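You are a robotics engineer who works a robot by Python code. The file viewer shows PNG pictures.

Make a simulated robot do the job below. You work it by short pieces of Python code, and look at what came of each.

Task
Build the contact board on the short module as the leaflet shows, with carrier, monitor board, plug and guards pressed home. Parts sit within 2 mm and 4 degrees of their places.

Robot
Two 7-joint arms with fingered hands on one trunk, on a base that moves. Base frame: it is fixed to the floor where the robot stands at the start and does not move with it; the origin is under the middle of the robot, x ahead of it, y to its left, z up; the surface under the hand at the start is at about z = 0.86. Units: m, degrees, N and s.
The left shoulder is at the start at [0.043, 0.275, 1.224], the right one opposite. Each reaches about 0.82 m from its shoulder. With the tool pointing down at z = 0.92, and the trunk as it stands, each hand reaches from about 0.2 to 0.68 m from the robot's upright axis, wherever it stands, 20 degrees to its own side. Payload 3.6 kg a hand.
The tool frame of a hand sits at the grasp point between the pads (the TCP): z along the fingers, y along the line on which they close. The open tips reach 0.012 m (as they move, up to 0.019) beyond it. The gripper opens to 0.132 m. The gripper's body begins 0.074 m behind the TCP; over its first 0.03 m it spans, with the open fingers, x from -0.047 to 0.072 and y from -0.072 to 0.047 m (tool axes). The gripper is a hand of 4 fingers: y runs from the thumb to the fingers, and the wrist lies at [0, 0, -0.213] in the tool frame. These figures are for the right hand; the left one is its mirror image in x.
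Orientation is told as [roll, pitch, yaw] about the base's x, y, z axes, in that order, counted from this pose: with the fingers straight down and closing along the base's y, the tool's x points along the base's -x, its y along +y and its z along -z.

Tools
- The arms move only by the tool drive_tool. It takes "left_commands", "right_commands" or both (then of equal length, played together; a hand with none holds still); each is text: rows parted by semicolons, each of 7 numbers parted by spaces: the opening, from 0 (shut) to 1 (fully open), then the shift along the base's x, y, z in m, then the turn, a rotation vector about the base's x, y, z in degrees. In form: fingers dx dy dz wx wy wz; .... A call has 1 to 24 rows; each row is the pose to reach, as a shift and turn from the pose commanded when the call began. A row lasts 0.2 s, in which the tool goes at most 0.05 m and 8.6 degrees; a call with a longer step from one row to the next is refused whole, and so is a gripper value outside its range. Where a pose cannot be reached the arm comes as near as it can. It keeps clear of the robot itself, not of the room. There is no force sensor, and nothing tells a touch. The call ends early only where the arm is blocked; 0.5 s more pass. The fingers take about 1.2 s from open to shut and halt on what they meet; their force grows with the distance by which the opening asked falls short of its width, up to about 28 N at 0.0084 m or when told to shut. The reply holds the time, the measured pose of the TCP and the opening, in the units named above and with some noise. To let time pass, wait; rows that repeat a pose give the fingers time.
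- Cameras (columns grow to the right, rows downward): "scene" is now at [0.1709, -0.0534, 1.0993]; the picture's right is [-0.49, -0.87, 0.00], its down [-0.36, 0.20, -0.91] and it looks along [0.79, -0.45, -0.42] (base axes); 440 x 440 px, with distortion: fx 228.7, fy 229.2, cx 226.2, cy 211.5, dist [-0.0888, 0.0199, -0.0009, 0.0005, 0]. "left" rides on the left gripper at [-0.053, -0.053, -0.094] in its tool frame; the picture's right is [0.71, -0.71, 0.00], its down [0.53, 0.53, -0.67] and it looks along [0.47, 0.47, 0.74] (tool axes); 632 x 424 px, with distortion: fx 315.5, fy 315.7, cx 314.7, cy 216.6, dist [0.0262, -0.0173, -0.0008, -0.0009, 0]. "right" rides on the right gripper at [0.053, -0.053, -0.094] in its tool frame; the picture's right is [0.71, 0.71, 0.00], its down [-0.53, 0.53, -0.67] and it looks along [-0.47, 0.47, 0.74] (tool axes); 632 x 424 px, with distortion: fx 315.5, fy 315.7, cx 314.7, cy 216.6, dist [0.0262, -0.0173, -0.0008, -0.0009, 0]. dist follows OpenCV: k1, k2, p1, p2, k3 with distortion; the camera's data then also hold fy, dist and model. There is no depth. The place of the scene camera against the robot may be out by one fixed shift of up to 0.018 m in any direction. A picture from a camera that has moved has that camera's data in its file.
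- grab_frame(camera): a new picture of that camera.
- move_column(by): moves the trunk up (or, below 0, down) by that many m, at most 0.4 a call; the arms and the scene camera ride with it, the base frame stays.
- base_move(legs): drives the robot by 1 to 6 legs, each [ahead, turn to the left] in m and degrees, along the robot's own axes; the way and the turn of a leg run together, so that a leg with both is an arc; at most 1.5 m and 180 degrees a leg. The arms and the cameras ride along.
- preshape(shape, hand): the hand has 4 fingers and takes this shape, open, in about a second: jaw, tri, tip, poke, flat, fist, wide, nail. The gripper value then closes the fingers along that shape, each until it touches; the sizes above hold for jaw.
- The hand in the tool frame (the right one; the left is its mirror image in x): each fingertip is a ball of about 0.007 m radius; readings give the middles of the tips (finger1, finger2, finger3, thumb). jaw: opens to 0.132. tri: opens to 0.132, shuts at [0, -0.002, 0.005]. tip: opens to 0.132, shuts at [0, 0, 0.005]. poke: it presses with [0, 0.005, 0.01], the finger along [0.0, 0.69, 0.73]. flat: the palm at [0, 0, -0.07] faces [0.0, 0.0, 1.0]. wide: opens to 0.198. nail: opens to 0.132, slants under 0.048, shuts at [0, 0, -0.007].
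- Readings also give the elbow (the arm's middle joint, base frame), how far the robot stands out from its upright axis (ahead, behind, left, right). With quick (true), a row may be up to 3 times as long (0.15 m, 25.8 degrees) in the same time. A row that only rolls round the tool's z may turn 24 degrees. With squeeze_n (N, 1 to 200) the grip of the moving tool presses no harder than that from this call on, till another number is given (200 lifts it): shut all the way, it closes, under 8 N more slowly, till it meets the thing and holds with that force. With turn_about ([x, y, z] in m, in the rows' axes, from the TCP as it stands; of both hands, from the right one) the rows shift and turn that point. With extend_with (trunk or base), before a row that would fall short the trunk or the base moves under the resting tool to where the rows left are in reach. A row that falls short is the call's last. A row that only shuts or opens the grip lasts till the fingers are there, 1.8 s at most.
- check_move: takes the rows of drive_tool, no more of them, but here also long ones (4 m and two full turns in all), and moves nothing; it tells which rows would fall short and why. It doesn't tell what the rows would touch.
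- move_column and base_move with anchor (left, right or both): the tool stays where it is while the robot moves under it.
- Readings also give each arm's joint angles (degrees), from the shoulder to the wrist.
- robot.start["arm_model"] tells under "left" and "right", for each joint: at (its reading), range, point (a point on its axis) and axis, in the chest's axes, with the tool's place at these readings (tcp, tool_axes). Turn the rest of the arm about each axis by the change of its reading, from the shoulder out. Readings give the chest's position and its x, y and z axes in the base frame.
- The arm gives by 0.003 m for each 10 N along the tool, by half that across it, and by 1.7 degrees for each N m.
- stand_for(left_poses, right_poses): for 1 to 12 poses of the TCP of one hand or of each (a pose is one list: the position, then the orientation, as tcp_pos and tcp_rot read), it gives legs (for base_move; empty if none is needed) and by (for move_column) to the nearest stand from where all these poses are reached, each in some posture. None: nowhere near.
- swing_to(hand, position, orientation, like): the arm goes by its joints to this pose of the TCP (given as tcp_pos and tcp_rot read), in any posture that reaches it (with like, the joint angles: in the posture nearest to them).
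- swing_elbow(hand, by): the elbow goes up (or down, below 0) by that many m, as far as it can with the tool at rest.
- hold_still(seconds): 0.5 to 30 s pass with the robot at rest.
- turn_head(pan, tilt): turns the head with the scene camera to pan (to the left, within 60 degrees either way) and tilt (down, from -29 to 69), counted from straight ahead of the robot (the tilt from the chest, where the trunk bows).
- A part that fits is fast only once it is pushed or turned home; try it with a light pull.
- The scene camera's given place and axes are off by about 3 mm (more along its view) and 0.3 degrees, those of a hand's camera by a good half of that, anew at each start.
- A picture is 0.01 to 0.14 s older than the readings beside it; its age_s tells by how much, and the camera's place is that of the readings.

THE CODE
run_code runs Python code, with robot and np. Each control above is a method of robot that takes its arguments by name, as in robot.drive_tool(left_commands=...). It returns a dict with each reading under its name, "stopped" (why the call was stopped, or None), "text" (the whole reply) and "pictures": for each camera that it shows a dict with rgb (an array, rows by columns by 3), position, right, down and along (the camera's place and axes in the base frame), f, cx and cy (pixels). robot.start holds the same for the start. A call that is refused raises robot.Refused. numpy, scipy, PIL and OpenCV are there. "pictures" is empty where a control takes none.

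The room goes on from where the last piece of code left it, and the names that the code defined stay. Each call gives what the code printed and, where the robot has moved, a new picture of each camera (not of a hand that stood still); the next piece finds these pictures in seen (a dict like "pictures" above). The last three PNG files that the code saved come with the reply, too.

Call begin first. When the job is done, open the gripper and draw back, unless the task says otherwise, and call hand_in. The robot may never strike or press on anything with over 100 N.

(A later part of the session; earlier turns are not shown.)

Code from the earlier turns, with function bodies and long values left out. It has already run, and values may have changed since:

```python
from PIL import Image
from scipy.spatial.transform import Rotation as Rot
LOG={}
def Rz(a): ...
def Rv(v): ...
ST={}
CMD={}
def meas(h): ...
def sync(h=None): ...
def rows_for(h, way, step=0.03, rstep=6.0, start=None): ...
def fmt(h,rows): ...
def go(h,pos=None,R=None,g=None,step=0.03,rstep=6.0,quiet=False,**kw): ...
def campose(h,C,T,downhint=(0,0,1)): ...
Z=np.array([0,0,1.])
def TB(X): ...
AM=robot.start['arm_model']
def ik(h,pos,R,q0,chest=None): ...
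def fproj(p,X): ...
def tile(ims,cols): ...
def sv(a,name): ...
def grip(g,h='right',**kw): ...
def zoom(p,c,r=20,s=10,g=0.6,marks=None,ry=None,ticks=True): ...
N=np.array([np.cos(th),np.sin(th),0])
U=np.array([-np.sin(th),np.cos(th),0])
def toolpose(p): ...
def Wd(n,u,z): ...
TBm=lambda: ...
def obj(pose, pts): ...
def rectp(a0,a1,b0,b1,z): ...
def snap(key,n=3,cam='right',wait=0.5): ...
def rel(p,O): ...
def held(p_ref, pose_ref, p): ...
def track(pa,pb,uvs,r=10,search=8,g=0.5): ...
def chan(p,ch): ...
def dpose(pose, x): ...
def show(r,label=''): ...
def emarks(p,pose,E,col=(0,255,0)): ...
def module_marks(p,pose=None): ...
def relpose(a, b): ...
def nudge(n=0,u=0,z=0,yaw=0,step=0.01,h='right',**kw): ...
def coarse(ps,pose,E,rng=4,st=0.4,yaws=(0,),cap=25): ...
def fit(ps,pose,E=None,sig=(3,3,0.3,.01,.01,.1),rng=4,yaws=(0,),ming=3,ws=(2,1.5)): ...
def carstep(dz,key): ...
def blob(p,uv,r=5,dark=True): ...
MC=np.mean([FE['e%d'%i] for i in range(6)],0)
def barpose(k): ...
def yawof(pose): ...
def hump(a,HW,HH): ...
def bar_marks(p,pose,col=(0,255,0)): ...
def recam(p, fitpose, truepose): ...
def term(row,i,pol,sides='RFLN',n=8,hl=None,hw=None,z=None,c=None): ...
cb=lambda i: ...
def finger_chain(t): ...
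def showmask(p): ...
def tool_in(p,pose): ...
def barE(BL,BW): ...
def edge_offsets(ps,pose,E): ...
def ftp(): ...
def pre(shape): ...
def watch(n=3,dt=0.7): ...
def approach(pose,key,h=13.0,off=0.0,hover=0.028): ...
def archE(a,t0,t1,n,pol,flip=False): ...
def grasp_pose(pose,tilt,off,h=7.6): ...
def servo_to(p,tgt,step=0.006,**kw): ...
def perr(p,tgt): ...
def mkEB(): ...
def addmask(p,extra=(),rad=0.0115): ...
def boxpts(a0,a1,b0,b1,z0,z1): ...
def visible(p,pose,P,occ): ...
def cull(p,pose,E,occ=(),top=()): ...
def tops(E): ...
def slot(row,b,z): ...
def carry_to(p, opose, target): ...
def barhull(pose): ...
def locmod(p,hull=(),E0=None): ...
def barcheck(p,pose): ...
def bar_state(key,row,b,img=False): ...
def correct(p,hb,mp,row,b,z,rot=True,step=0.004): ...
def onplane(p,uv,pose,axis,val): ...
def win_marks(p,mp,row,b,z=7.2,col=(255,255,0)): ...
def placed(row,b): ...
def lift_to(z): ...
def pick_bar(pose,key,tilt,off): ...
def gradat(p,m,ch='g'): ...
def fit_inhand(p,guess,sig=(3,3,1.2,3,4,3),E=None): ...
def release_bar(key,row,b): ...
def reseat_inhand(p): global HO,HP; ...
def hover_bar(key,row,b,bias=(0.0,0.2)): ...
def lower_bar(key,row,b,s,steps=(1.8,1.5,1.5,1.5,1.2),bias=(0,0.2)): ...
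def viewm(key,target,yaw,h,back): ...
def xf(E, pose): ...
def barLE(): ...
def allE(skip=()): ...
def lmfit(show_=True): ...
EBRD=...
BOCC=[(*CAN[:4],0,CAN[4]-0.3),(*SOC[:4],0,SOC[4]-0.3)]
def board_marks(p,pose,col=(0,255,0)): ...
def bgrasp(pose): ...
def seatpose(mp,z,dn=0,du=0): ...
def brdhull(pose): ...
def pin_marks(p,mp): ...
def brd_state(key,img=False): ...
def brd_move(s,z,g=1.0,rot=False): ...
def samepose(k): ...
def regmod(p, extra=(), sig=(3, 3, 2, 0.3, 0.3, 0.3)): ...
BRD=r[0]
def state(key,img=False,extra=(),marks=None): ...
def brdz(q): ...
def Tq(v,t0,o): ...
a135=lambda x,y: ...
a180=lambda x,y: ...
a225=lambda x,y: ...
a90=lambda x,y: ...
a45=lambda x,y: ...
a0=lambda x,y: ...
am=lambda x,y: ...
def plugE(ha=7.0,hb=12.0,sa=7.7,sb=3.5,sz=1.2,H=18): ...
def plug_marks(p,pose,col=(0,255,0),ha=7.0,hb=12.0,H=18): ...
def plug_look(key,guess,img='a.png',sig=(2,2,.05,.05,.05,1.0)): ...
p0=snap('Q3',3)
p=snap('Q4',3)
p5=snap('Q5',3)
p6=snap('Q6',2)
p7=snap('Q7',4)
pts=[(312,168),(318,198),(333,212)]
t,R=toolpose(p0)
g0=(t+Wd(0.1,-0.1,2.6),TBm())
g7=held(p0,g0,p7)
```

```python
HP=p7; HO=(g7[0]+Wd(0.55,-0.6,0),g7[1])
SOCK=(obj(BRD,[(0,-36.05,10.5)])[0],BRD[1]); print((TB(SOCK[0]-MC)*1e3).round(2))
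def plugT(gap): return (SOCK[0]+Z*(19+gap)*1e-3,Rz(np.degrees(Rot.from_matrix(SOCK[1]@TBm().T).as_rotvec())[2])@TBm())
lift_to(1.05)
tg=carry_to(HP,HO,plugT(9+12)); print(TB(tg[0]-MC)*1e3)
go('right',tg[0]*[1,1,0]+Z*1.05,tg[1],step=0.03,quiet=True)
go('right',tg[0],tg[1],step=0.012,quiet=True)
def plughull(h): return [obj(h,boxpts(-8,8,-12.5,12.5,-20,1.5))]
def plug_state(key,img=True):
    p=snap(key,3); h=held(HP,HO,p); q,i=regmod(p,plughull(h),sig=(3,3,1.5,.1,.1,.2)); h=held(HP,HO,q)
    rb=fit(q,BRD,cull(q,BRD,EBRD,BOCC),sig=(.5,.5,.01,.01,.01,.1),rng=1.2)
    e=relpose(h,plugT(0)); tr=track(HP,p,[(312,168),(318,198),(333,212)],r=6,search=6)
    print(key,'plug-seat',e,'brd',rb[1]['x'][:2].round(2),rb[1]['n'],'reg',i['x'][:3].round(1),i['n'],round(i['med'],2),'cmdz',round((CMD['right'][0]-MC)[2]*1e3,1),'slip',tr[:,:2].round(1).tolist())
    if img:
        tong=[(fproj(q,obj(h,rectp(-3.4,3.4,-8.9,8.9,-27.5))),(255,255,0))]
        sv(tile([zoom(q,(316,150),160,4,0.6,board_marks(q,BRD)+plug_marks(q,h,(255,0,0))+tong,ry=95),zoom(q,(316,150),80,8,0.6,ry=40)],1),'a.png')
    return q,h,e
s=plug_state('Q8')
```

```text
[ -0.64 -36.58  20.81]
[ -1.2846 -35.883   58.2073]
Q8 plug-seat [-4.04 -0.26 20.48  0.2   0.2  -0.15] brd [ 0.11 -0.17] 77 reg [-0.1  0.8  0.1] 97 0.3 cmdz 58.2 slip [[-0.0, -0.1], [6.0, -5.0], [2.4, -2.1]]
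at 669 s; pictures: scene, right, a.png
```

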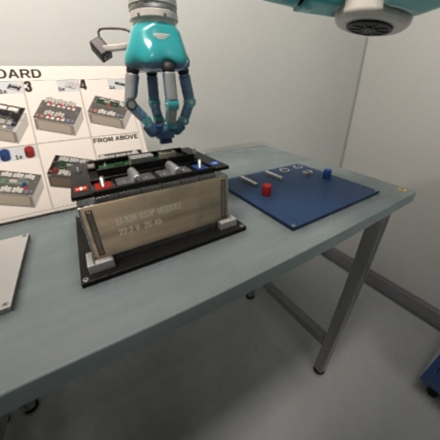

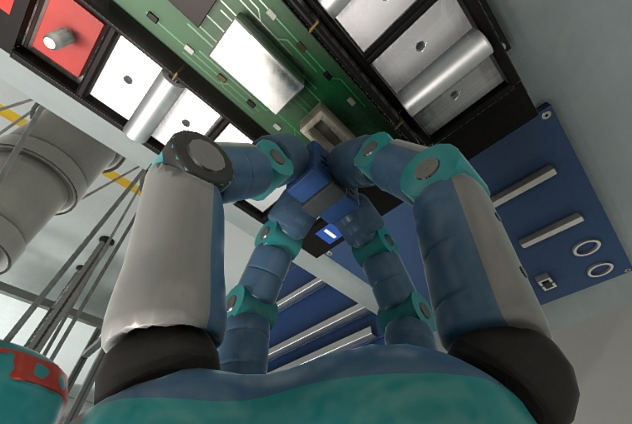

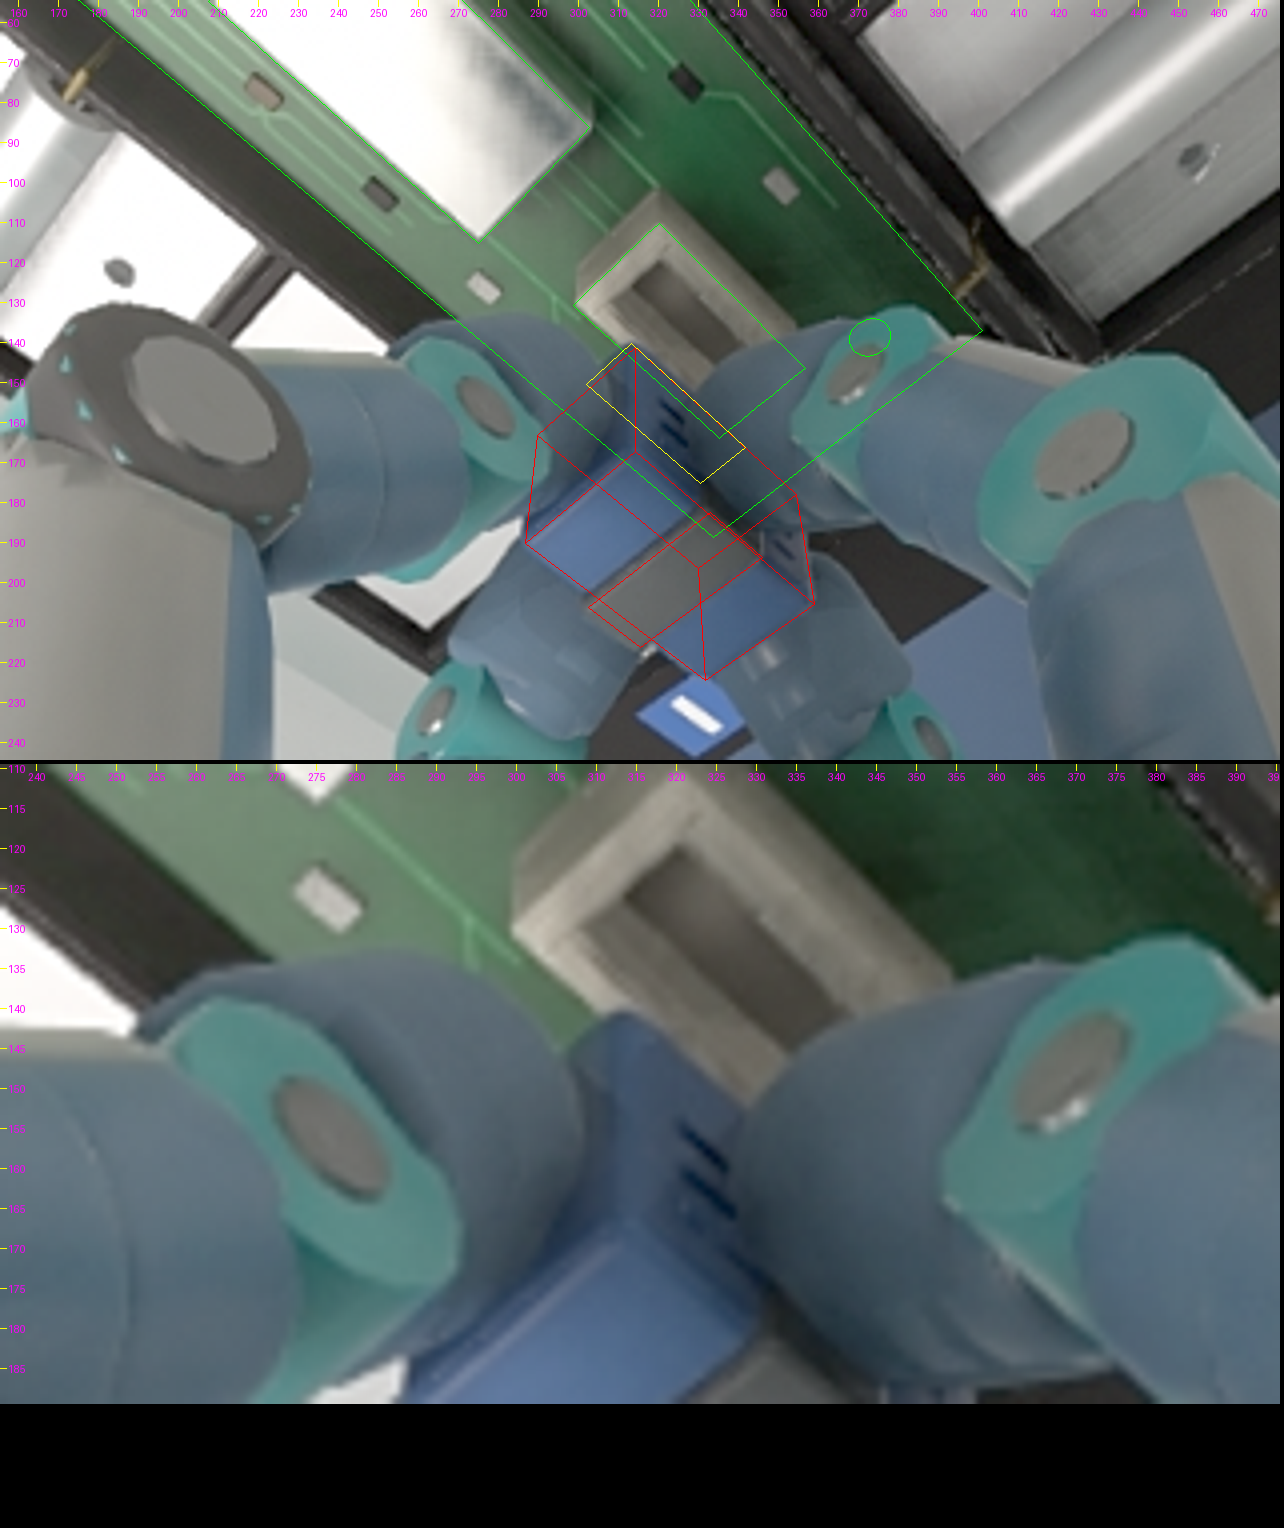

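```python
print(TB(meas('right')[0]-CMD['right'][0])*1e3, ST['right_joint angles'], ST.get('stopped'))
def plug_move(s,gap,g=1.0,step=0.005):
    q,h,e=s; t=plugT(gap); servo_to(q,carry_to(q,h,(t[0]+Wd((1-g)*e[0],(1-g)*e[1],0),h[1])),step=step)
plug_move(s,15); s=plug_state('Q9',False)
plug_move(s,11.5); s=plug_state('Q10')
```

```text
[-2.3601  0.0105 -0.2056] [74.5, 57.9, -58.2, 98.3, -89.5, 98.2, -25.4] None
Q9 plug-seat [ 0.77 -0.45 15.03  0.16  0.14 -0.15] brd [ 0.08 -0.2 ] 69 reg [ 0.8 -0.1 -0.7] 108 0.24 cmdz 52.7 slip [[0.0, -0.2], [5.8, -5.0], [5.0, -4.0]]
Q10 plug-seat [ 0.89  0.55 11.78  0.18  0.1  -0.15] brd [-0.02 -0.22] 61 reg [0.3 0.3 0.1] 112 0.28 cmdz 49.2 slip [[-0.1, -0.1], [5.7, -4.8], [4.3, -3.2]]
at 672 s; pictures: scene, right, a.png
```

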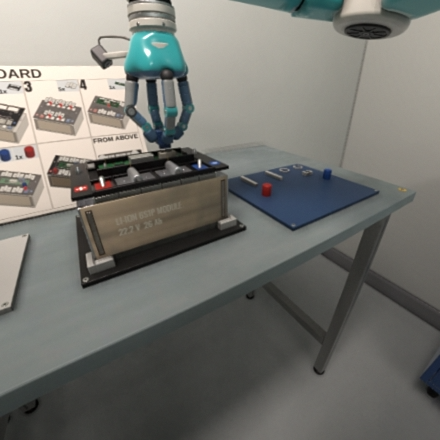

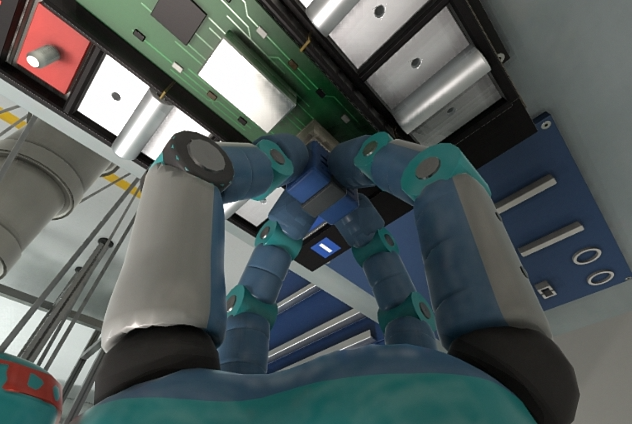

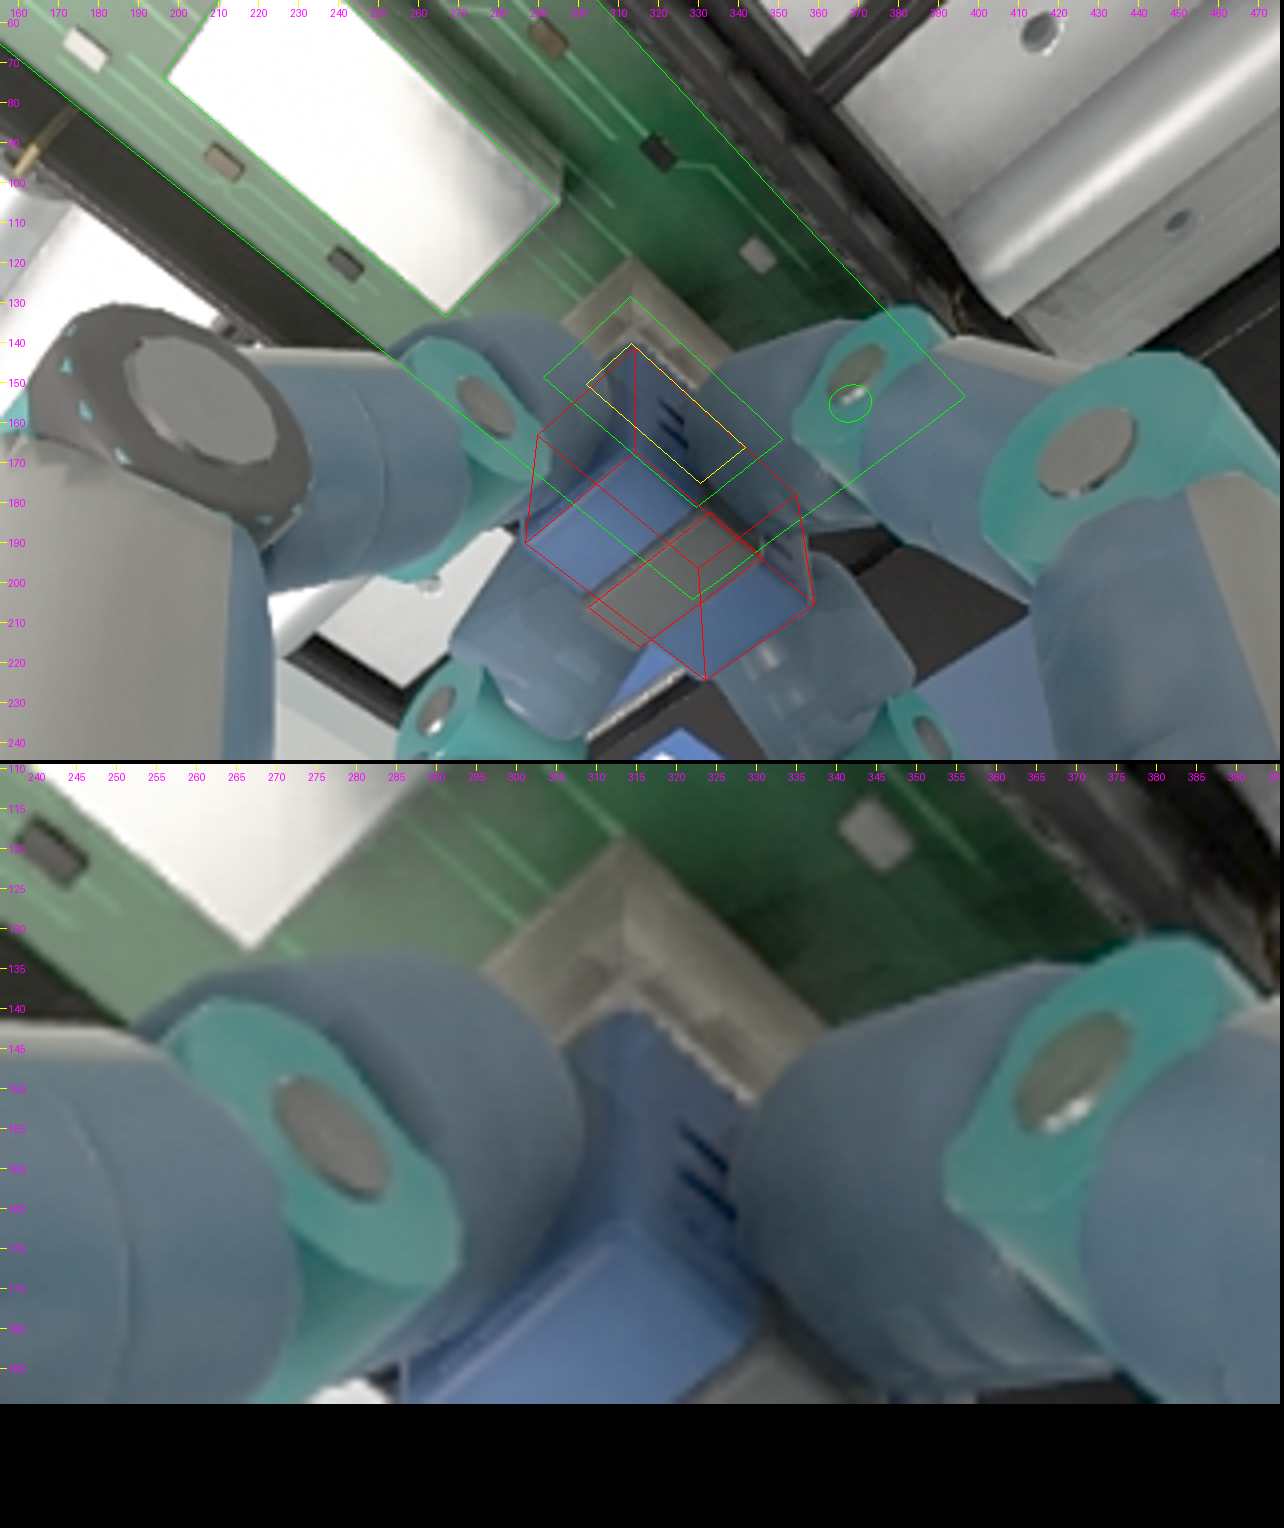

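```python
def plug_state(key,img=True):
    p=snap(key,2); h=held(HP,HO,p); q,i=regmod(p,plughull(h),sig=(3,3,1.5,.1,.1,.2)); h=held(HP,HO,q)
    rb=fit(q,BRD,cull(q,BRD,EBRD,BOCC),sig=(.5,.5,.01,.01,.01,.1),rng=1.2)
    e=relpose(h,plugT(0)); tr=track(HP,p,[(312,168),(331,183),(345,195)],r=6,search=5)
    print(key,'plug-seat',e,'brd',rb[1]['x'][:2].round(2),'reg',i['x'][:3].round(1),i['n'],round(i['med'],2),'cmdz',round((CMD['right'][0]-MC)[2]*1e3,1),'slip',tr[:,:2].round(1).tolist())
    if img:
        sv(tile([zoom(q,(316,150),160,4,0.6,board_marks(q,BRD)+plug_marks(q,h,(255,0,0)),ry=85),zoom(q,(316,150),80,8,0.6,ry=35)],1),'a.png')
    return q,h,e
nudge(-0.8,-0.4,-1.5,step=0.003); s=plug_state('Q11',False)
for i in range(3):
    e=s[2]; nudge(-0.5*e[0],-0.5*e[1],-2,step=0.003); s=plug_state('Q12_%d'%i,i==2)
```

```text
Q11 plug-seat [ 0.54  0.31 10.8   0.15  0.14 -0.16] brd [ 0.11 -0.25] reg [ 0.3  0.9 -0.9] 113 0.31 cmdz 47.7 slip [[0.0, -0.1], [-0.2, -0.2], [-0.2, 0.1]]
Q12_0 plug-seat [-0.69  0.49  9.35  0.19  0.1  -0.16] brd [ 0.08 -0.22] reg [ 1.6  1.3 -0.6] 115 0.35 cmdz 45.7 slip [[-0.1, 0.0], [-0.2, -0.2], [-0.2, 0.1]]
Q12_1 plug-seat [ 0.16  0.8   7.42  0.08  0.02 -0.08] brd [-0.06 -0.19] reg [ 0.2  0.5 -0.7] 107 0.33 cmdz 43.7 slip [[0.3, -0.2], [0.2, -0.3], [0.0, -0.1]]
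Q12_2 plug-seat [ 0.22 -0.23  6.19  0.17  0.11 -0.17] brd [ 0.12 -0.28] reg [-0.4 -0.5 -0.8] 115 0.28 cmdz 41.7 slip [[0.3, 0.0], [0.2, -0.0], [-0.1, 0.3]]
at 677 s; pictures: scene, right, a.png
```

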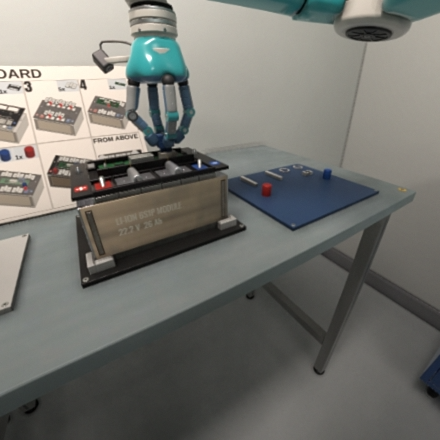

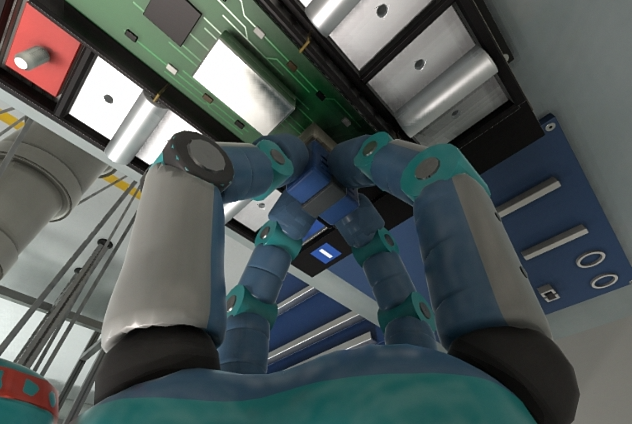

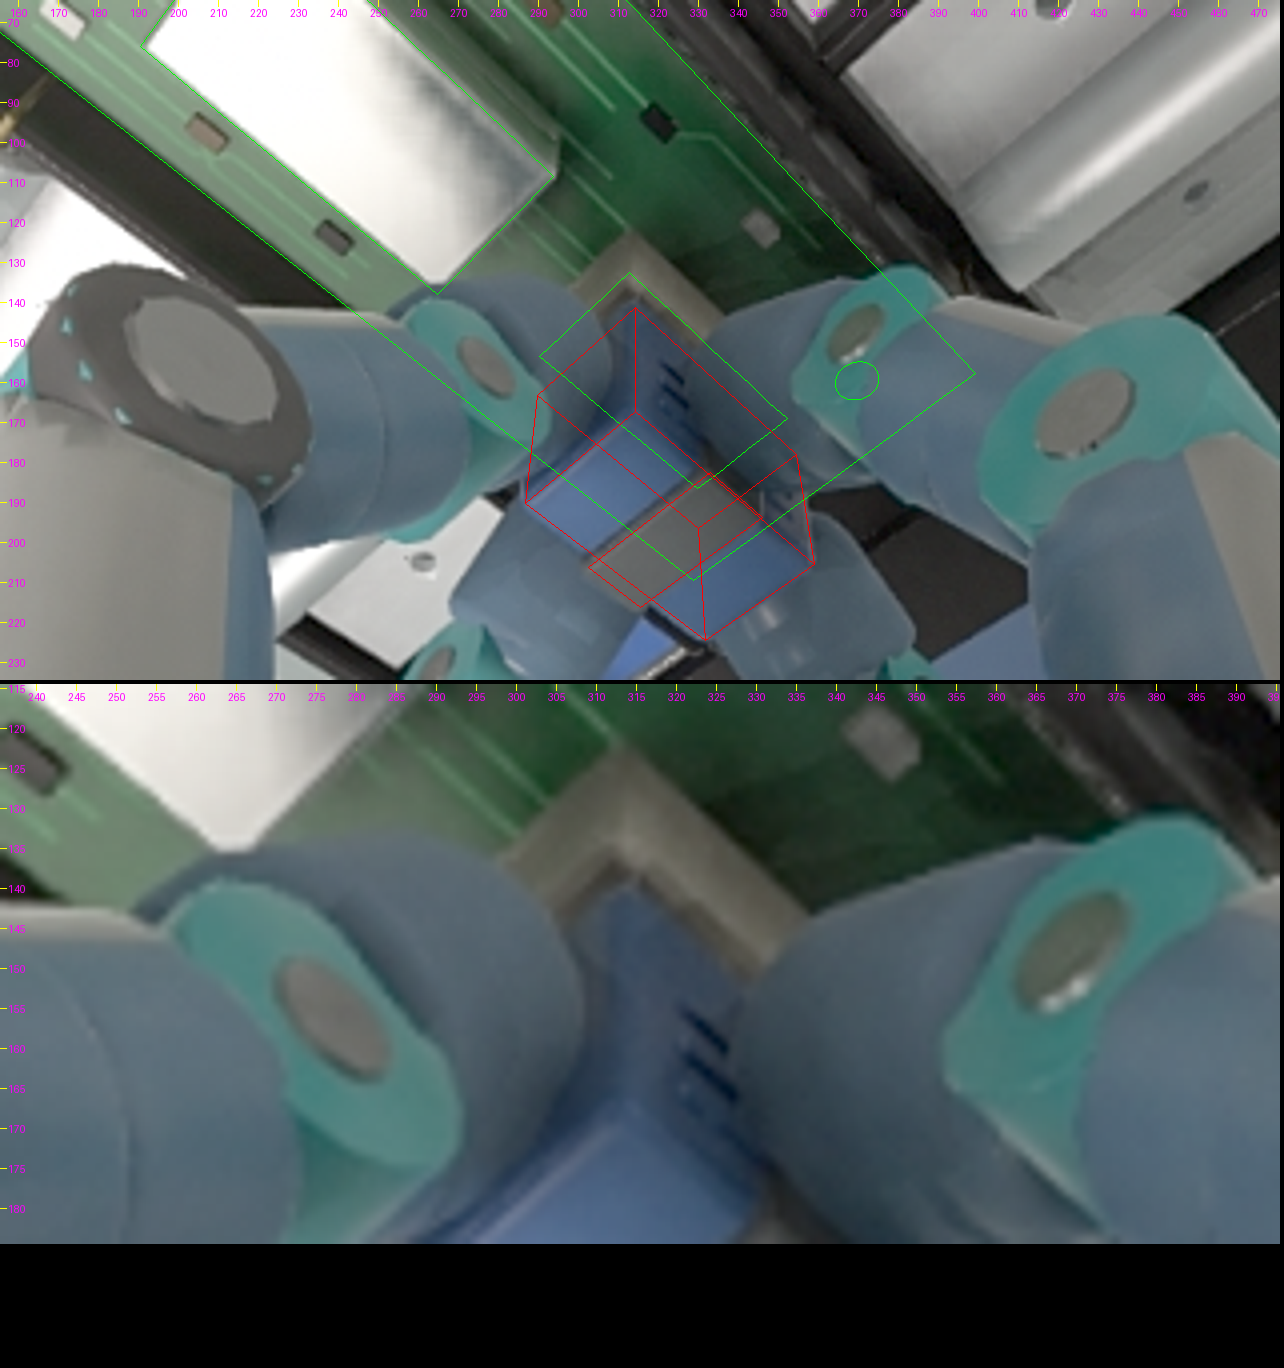

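```python
for i in range(3):
    nudge(0,0,-2,step=0.003); s=plug_state('Q13_%d'%i,i==2)
ftp()
```

```text
Q13_0 plug-seat [ 0.03 -0.2   5.82  0.16 -0.05 -0.15] brd [ 0.05 -0.3 ] reg [-0.3 -0.5 -0.8] 101 0.34 cmdz 39.7 slip [[0.4, 0.4], [0.5, 0.3], [0.2, 0.8]]
Q13_1 plug-seat [-0.15 -0.55  5.1  -0.08 -0.02  0.08] brd [-0.01 -0.58] reg [ 0.6 -0.2 -0.4] 106 0.4 cmdz 37.7 slip [[0.5, 0.9], [0.6, 0.8], [0.4, 1.3]]
Q13_2 plug-seat [-0.23 -0.5   4.86  0.01 -0.13 -0.04] brd [-0.01 -0.47] reg [ 0.5 -0.4 -0.5] 99 0.4 cmdz 35.7 slip [[0.6, 1.4], [0.7, 1.3], [0.7, 1.7]]
680.2 0.0193 [[11.6, 0.5, 4.1], [-0.6, 15.5, 3.8], [-10.2, -0.2, 5.3], [0.0, -17.7, 4.6]]
at 680 s; pictures: scene, a.png
```

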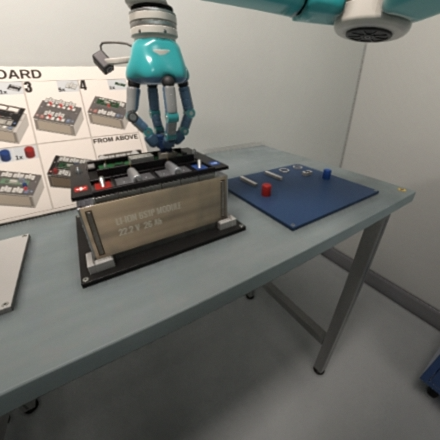

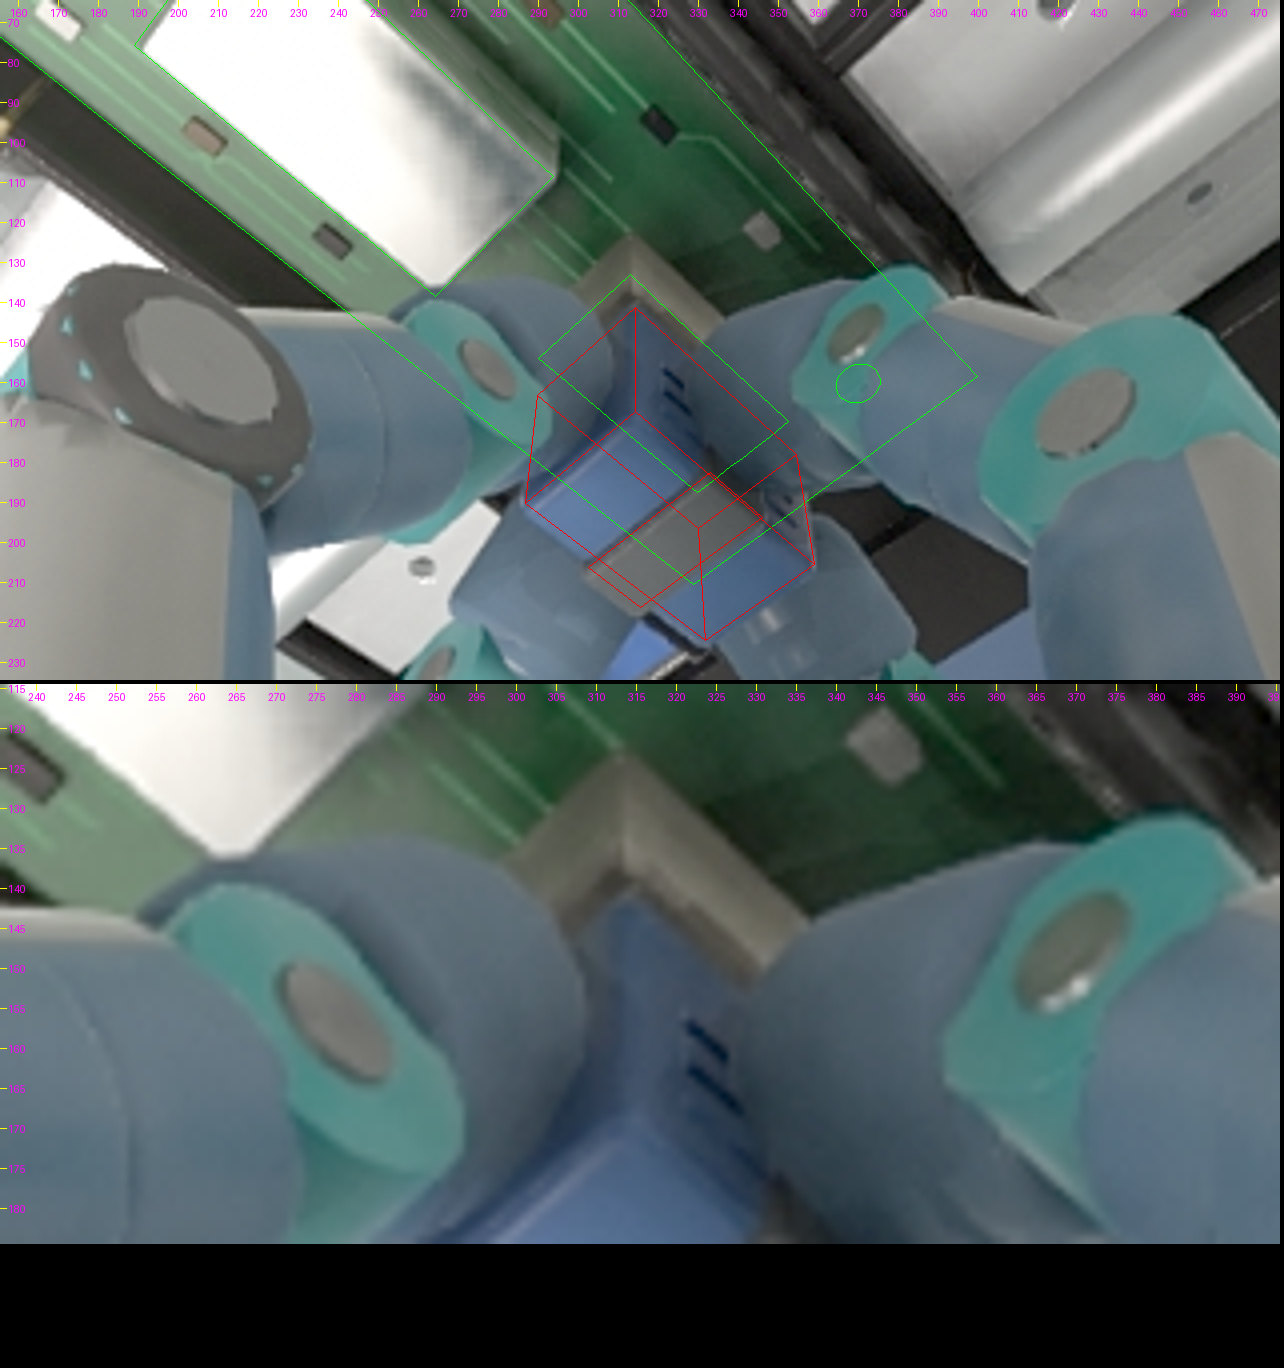

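```python
nudge(0,0,4.5,step=0.003); s=plug_state('Q14',False)
print(ST['left_joint angles'],ST['left_grip_width'],ST['left_fingertips'])
for k in ('L0','L1','L2','L3','L4'): print(k,(TB(np.array(LOG[k]['position'])-MC)*1e3).round(0),TB(np.array(LOG[k]['along'])).round(2),TB(np.array(LOG[k]['down'])).round(2),LOG[k].get('J'))
```

```text
Q14 plug-seat [-0.17 -0.51  5.2  -0.14  0.07  0.11] brd [ 0.01 -0.58] reg [ 0.5 -0.2 -0.5] 100 0.4 cmdz 40.2 slip [[0.5, 0.7], [0.5, 0.7], [0.3, 1.1]]
[97.8, 67.6, -64.2, 103.6, -68.2, 103.9, -8.6] 0.1321 [[-0.0729, -0.0001, 0.005], [0.0009, 0.0725, 0.0049], [0.0727, -0.0001, 0.0051], [-0.0001, -0.0726, 0.0055]]
L0 [-30.  78. 210.] [ 0.79  0.24 -0.57] [0.55 0.17 0.82] None
L1 [ 36.  -1. 182.] [ 0.83  0.19 -0.52] [0.51 0.11 0.85] None
L2 [ 18.  16. 139.] [ 0.7   0.15 -0.69] [0.68 0.14 0.72] None
L3 [  9. 246. 109.] [ 0.77  0.27 -0.57] [0.53 0.2  0.82] [84.3, 34.7, -70.9, 65.7, -102.7, 83.4, -167.3]
L4 [ 27. 197. 179.] [ 0.85  0.31 -0.42] [0.4  0.15 0.91] [88.2, 47.6, -68.8, 78.7, -104.7, 84.3, -165.5]
at 682 s; pictures: scene
```

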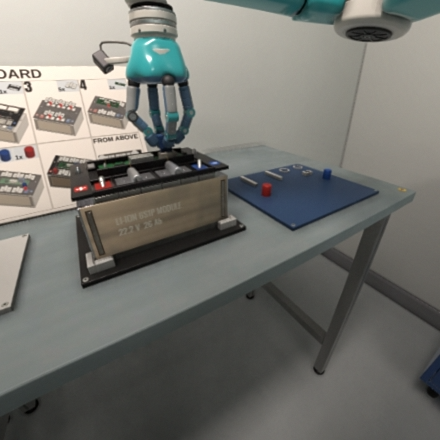

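```python
print(AM['left']['range'])
def leftview(T,az,el,dist,roll,off=18):
    d=np.cos(np.radians(el))*(np.cos(np.radians(az))*N+np.sin(np.radians(az))*U)-np.sin(np.radians(el))*Z
    C=T-d*dist
    up=Z-d*(Z@d); up/=np.linalg.norm(up); dn=Rv(d*roll)@up   # picture-down direction
    a=d*np.cos(np.radians(off))+dn*np.sin(np.radians(off))
    return campose('left',C,C+a,dn)
T=SOCK[0]+Z*0.003
q0=ST['left_joint angles']
for az in (-15,-35):
  for roll in (-90,-60,-30,0,30,60,90):
    t,R=leftview(T,az,10,0.2,roll)
    best=min([ik('left',t,R,np.r_[q0[:6],j7]) for j7 in(-120,0,120)],key=lambda r:r[1])
    print(az,roll,(TB(t-MC)*1e3).round(0),'z',TB(R[:,2]).round(2),'wrist',(TB(t-0.213*R[:,2]-MC)*1e3).round(0),best)
print(ST['left_elbow'],ST['right_elbow'])
```

```text
[[-66.0, 170.0], [-23.0, 147.0], [-147.0, 147.0], [2.0, 144.0], [-164.0, 164.0], [-115.0, 115.0], [-172.0, 172.0]]
-15 -90 [-70.  15.  39.] z [ 0.76 -0.62 -0.16] wrist [-233.  148.   73.] (array([ 58.3,   8.9, -74.3, 101.8, -15.4, -51.9, 122.5]), 0.01)
-15 -60 [-69.  10.  55.] z [ 0.74 -0.56 -0.36] wrist [-227.  130.  132.] (array([ 92.9,  11.1, -92.3, 102.6,   9.2, -59. , 121.1]), 0.01)
-15 -30 [-70.  -2.  66.] z [ 0.76 -0.41 -0.51] wrist [-232.   85.  174.] (array([ 118.6,    3.8, -103.3,   97. , -145.1,   54.6,  -73.2]), 0.0)
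-15 0 [-74. -18.  70.] z [ 0.8  -0.21 -0.56] wrist [-244.   27.  189.] (array([ 109.5,   -3.5,  -89.5,   86.8, -137.2,   73.4, -120.2]), 0.0)
-15 30 [-78. -33.  65.] z [ 0.86 -0.02 -0.5 ] wrist [-262.  -29.  172.] (array([ 120.1,  -15.4,  -95.7,   73.7, -126. ,   77.6, -143. ]), 0.0)
-15 60 [-83. -44.  53.] z [ 0.93  0.12 -0.36] wrist [-281.  -69.  129.] (array([ 112.2,  -23. ,  -93.9,   66.4, -138.5,   89.7, -172. ]), 9.86)
-15 90 [-87. -47.  37.] z [ 0.97  0.16 -0.16] wrist [-295.  -80.   70.] (array([  96.1,  -23. ,  -93.1,   69.6, -164. ,   98.2,  155.5]), 28.99)
-35 -90 [-48.  36.  39.] z [ 0.5  -0.85 -0.16] wrist [-156.  217.   73.] (array([  44. ,    9.1,  -51.3,   95.2, -141.5,   28.1, -127.9]), 0.01)
-35 -60 [-49.  30.  55.] z [ 0.51 -0.78 -0.36] wrist [-157.  197.  132.] (array([  62.4,   15.5,  -62.6,   98.2, -147.1,   37.9, -127.1]), 0.01)
-35 -30 [-54.  19.  66.] z [ 0.57 -0.65 -0.51] wrist [-176.  157.  174.] (array([  81.2,   15.8,  -74.6,   99. , -147.6,   48.3, -131.5]), 0.01)
-35 0 [-63.   6.  70.] z [ 0.68 -0.47 -0.56] wrist [-208.  107.  189.] (array([  97.8,   10.3,  -85.5,   97.5, -145.8,   58.4, -139.5]), 0.0)
-35 30 [-73.  -7.  65.] z [ 0.81 -0.31 -0.5 ] wrist [-244.   60.  172.] (array([ 111.2,    0.8,  -95.4,   93.9, -143.7,   67.2, -149.4]), 0.0)
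-35 60 [-81. -15.  53.] z [ 0.91 -0.21 -0.36] wrist [-275.   29.  129.] (array([ 121.1,  -10.6, -105.1,   89.1, -142.3,   74.3, -160.7]), 0.0)
-35 90 [-85. -16.  37.] z [ 0.97 -0.18 -0.16] wrist [-292.   23.   70.] (array([ 128.6,  -22.8, -116.3,   84.3, -141.2,   79. , -172. ]), 0.0)
[0.3844, 0.4248, 1.3024] [0.299, -0.5182, 1.1873]
at 682 s; pictures: none, as the robot has not moved
```

```python
sync('left')
LP=CMD['left']
tL,RL=leftview(T,-35,10,0.21,-30)
so=tL+Wd(-50,150,70)
rows=rows_for('left',[(so,RL,0.03)],0.04,8); print(len(rows))
print(robot.check_move(left_commands=fmt('left',rows[:24]))['text'][:600])
```

```text
23
every row is in reach
left fingertips at the last pose, as now bent (base frame): [[0.401, -0.121, 1.085], [0.472, -0.136, 1.159], [0.537, -0.073, 1.108], [0.466, -0.059, 1.035]]
at 682 s; pictures: scene
```

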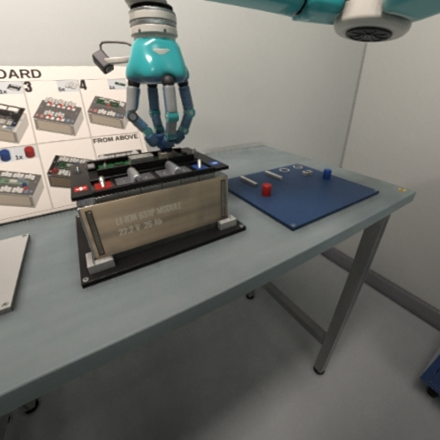

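```python
grip(0.03,h='left')
go('left',so,RL,step=0.04,rstep=8)
print(TB(meas('right')[0]-CMD['right'][0])*1e3)
```

```text
grip 0.03 t 686.9 w 0.0065 [[-0.0067, 0.0003, 0.0033], [-0.0003, 0.0072, 0.004], [0.0066, 0.0002, 0.0032], [0.0003, -0.0079, 0.0044]]
left t 692.0 pos [0.4682, -0.0936, 1.0992] rot [59.3, 9.1, -160.7] w 0.0031 J [96.5, 51.6, -85.5, 131.2, -143.3, 39.5, -115.5] stop None
[-1.4075  0.2887  1.3077]
at 692 s; pictures: scene, left
```

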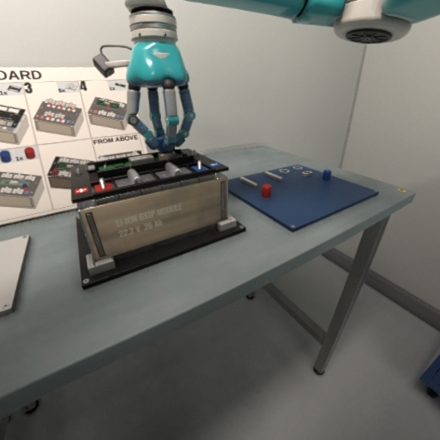

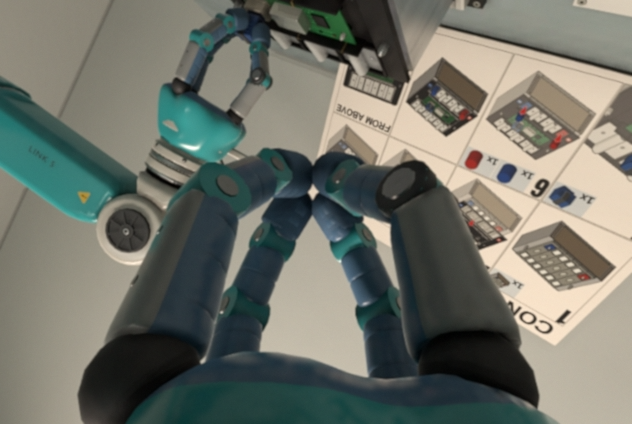

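```python
go('left',tL+Wd(-12,25,8),RL,step=0.025,quiet=True)
go('left',tL,RL,step=0.01)
def lview(key,T,r=45,s=12,marks=None,g=0.6):
    p=snap(key,4,cam='left'); c=fproj(p,T)[0]
    im=zoom(p,c,r,s,g,marks(p) if marks else None,ticks=False)
    up=fproj(p,T+Z*0.01)[0]-c; ang=np.degrees(np.arctan2(up[0],-up[1]))
    return p,np.array(Image.fromarray(im).rotate(ang,Image.BICUBIC))
pl_,im=lview('LQ0',T+Z*0.004); sv(im,'a.png')
```

```text
left t 694.8 pos [0.4695, -0.2503, 1.0292] rot [59.3, 9.0, -160.7] w 0.0031 J [92.3, 19.1, -86.2, 102.4, -150.9, 42.9, -114.0] stop None
at 695 s; pictures: scene, left, a.png
```

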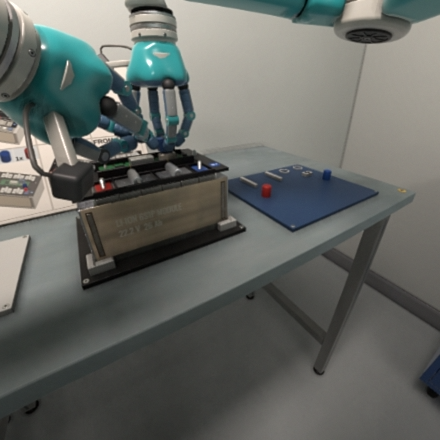

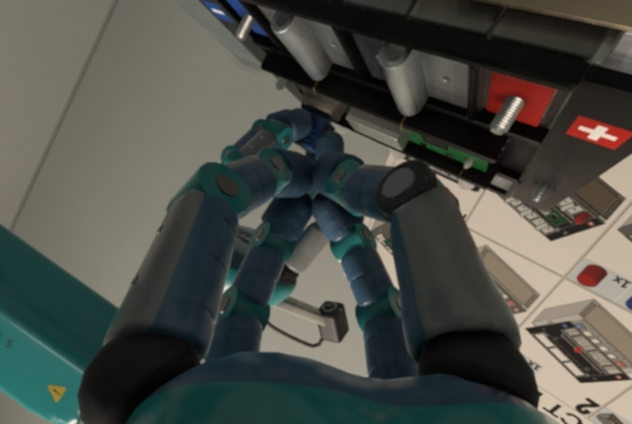

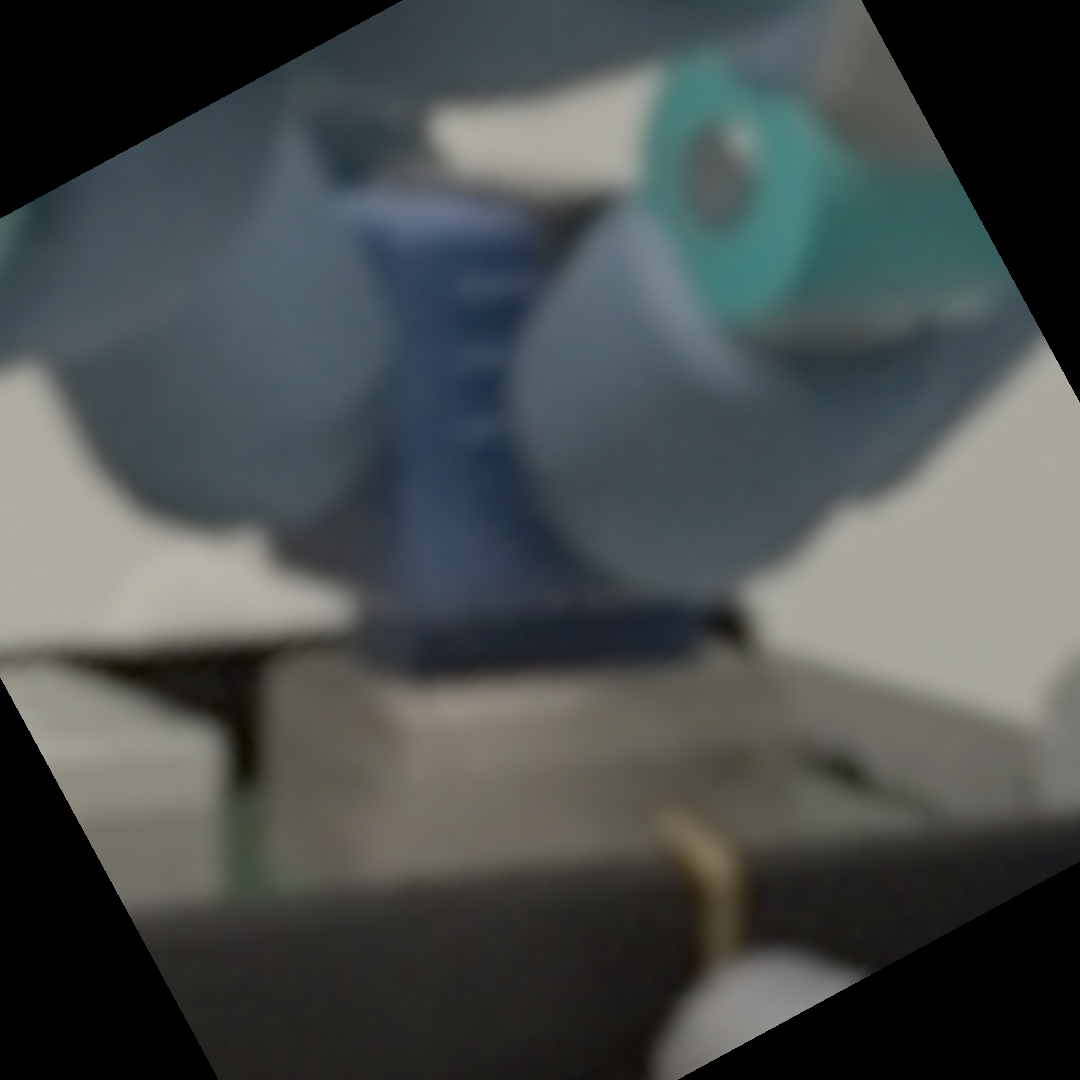

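```python
grip(0.0,squeeze_n=200); watch(1)
s=plug_state('Q15',False)
ims=[]
for i,dz in enumerate((-4.5,-2,-2)):
    nudge(0,0,dz,step=0.003); s=plug_state('Q16_%d'%i,False)
    ims.append(lview('LQ1_%d'%i,T+Z*0.004,r=36,s=6)[1]); ftp()
sv(tile(ims,3),'a.png')
```

```text
grip 0.0 t 696.0 w 0.0193 [[0.0119, 0.0002, 0.004], [-0.0001, 0.015, 0.004], [-0.0102, -0.0002, 0.0053], [-0.0006, -0.0161, 0.0047]]
696.7 0.0193 [[11.9, 0.2, 4.0], [-0.1, 15.0, 4.0], [-10.2, -0.2, 5.3], [-0.6, -16.1, 4.7]]
Q15 plug-seat [-0.49 -0.14  3.23  0.1  -0.01 -0.1 ] brd [-0.12 -0.24] reg [0.8 1.2 0.2] 107 0.31 cmdz 40.2 slip [[1.2, 1.2], [1.1, 0.9], [1.1, 1.4]]
Q16_0 plug-seat [-0.23 -0.23  0.12  0.02  0.08 -0.04] brd [ 0.02 -0.28] reg [ 0.9  0.9 -0.5] 104 0.37 cmdz 35.7 slip [[1.2, 1.2], [0.9, 1.2], [0.9, 1.7]]
699.1 0.0193 [[11.9, 0.2, 4.0], [0.3, 15.6, 2.7], [-10.2, -0.2, 5.3], [-0.6, -16.1, 4.7]]
Q16_1 plug-seat [-0.22 -0.4  -1.16 -0.01  0.1   0.01] brd [ 0.03 -0.39] reg [-0.1  0.5 -0.6] 96 0.44 cmdz 33.7 slip [[1.3, 1.3], [0.8, 1.3], [0.8, 1.6]]
700.8 0.0193 [[11.9, 0.2, 4.0], [0.3, 15.6, 2.7], [-10.2, -0.2, 5.3], [-0.6, -16.1, 4.7]]
Q16_2 plug-seat [-0.34 -0.65 -1.74 -0.05  0.09  0.1 ] brd [ 0.13 -0.63] reg [ 0.2  0.9 -0.4] 108 0.44 cmdz 31.7 slip [[1.3, 1.9], [1.0, 1.7], [1.0, 2.2]]
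702.6 0.0193 [[11.9, 0.2, 4.0], [0.3, 15.6, 2.7], [-10.2, -0.2, 5.3], [-0.6, -16.1, 4.7]]
at 703 s; pictures: scene, right, a.png
```

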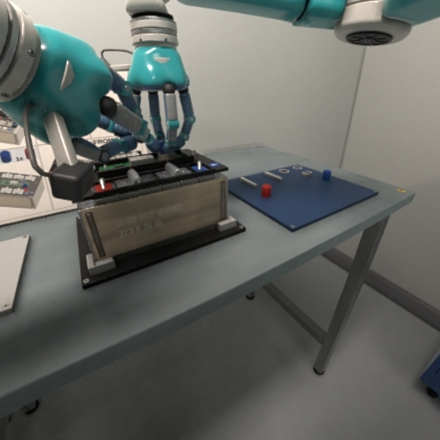

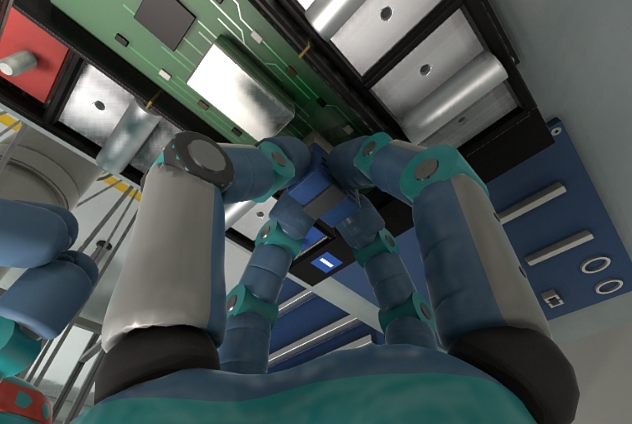

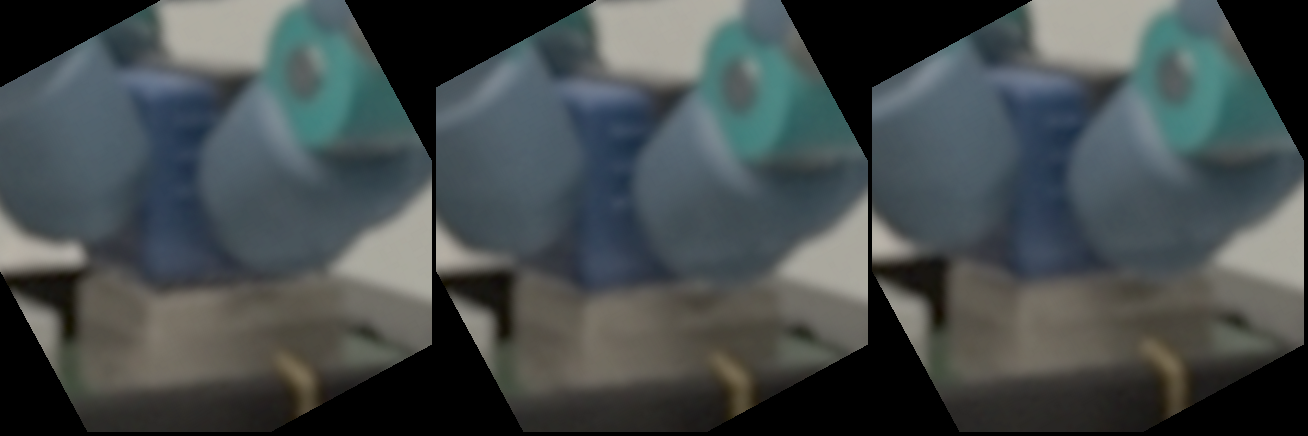

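```python
ims=[]
for i,dz in enumerate((-2.5,-2.5,-2.5)):
    nudge(0,0,dz,step=0.003); s=plug_state('Q17_%d'%i,i==2)
    ims.append(lview('LQ2_%d'%i,T+Z*0.004,r=36,s=6)[1]); ftp()
sv(tile(ims,3),'b.png')
```

```text
Q17_0 plug-seat [-0.35 -0.35 -1.58  0.24 -0.2  -0.1 ] brd [ 0.06 -0.24] reg [ 0.6 -0.4  0.1] 102 0.35 cmdz 29.2 slip [[1.3, 2.6], [1.3, 2.3], [1.0, 2.5]]
704.3 0.0193 [[11.9, 0.2, 4.0], [0.3, 15.6, 2.7], [-10.2, -0.2, 5.3], [-0.6, -16.1, 4.7]]
Q17_1 plug-seat [-0.4  -0.38 -1.77  0.29 -0.31 -0.1 ] brd [ 0.07 -0.25] reg [ 0.7 -0.4  0.2] 104 0.37 cmdz 26.7 slip [[1.4, 2.7], [1.4, 2.5], [1.2, 2.9]]
706.0 0.0193 [[11.9, 0.2, 4.0], [0.3, 15.6, 2.7], [-10.2, -0.2, 5.3], [-0.6, -16.1, 4.7]]
Q17_2 plug-seat [-0.5  -0.31 -1.97  0.18 -0.55 -0.16] brd [-0.09 -0.21] reg [ 0.8  1.5 -0.2] 98 0.38 cmdz 24.2 slip [[1.5, 3.3], [1.8, 2.8], [1.5, 3.2]]
707.7 0.0193 [[11.9, 0.2, 4.0], [-0.3, 14.6, 3.4], [-8.3, -0.7, 5.5], [-0.6, -16.1, 4.7]]
at 708 s; pictures: scene, a.png, b.png
```

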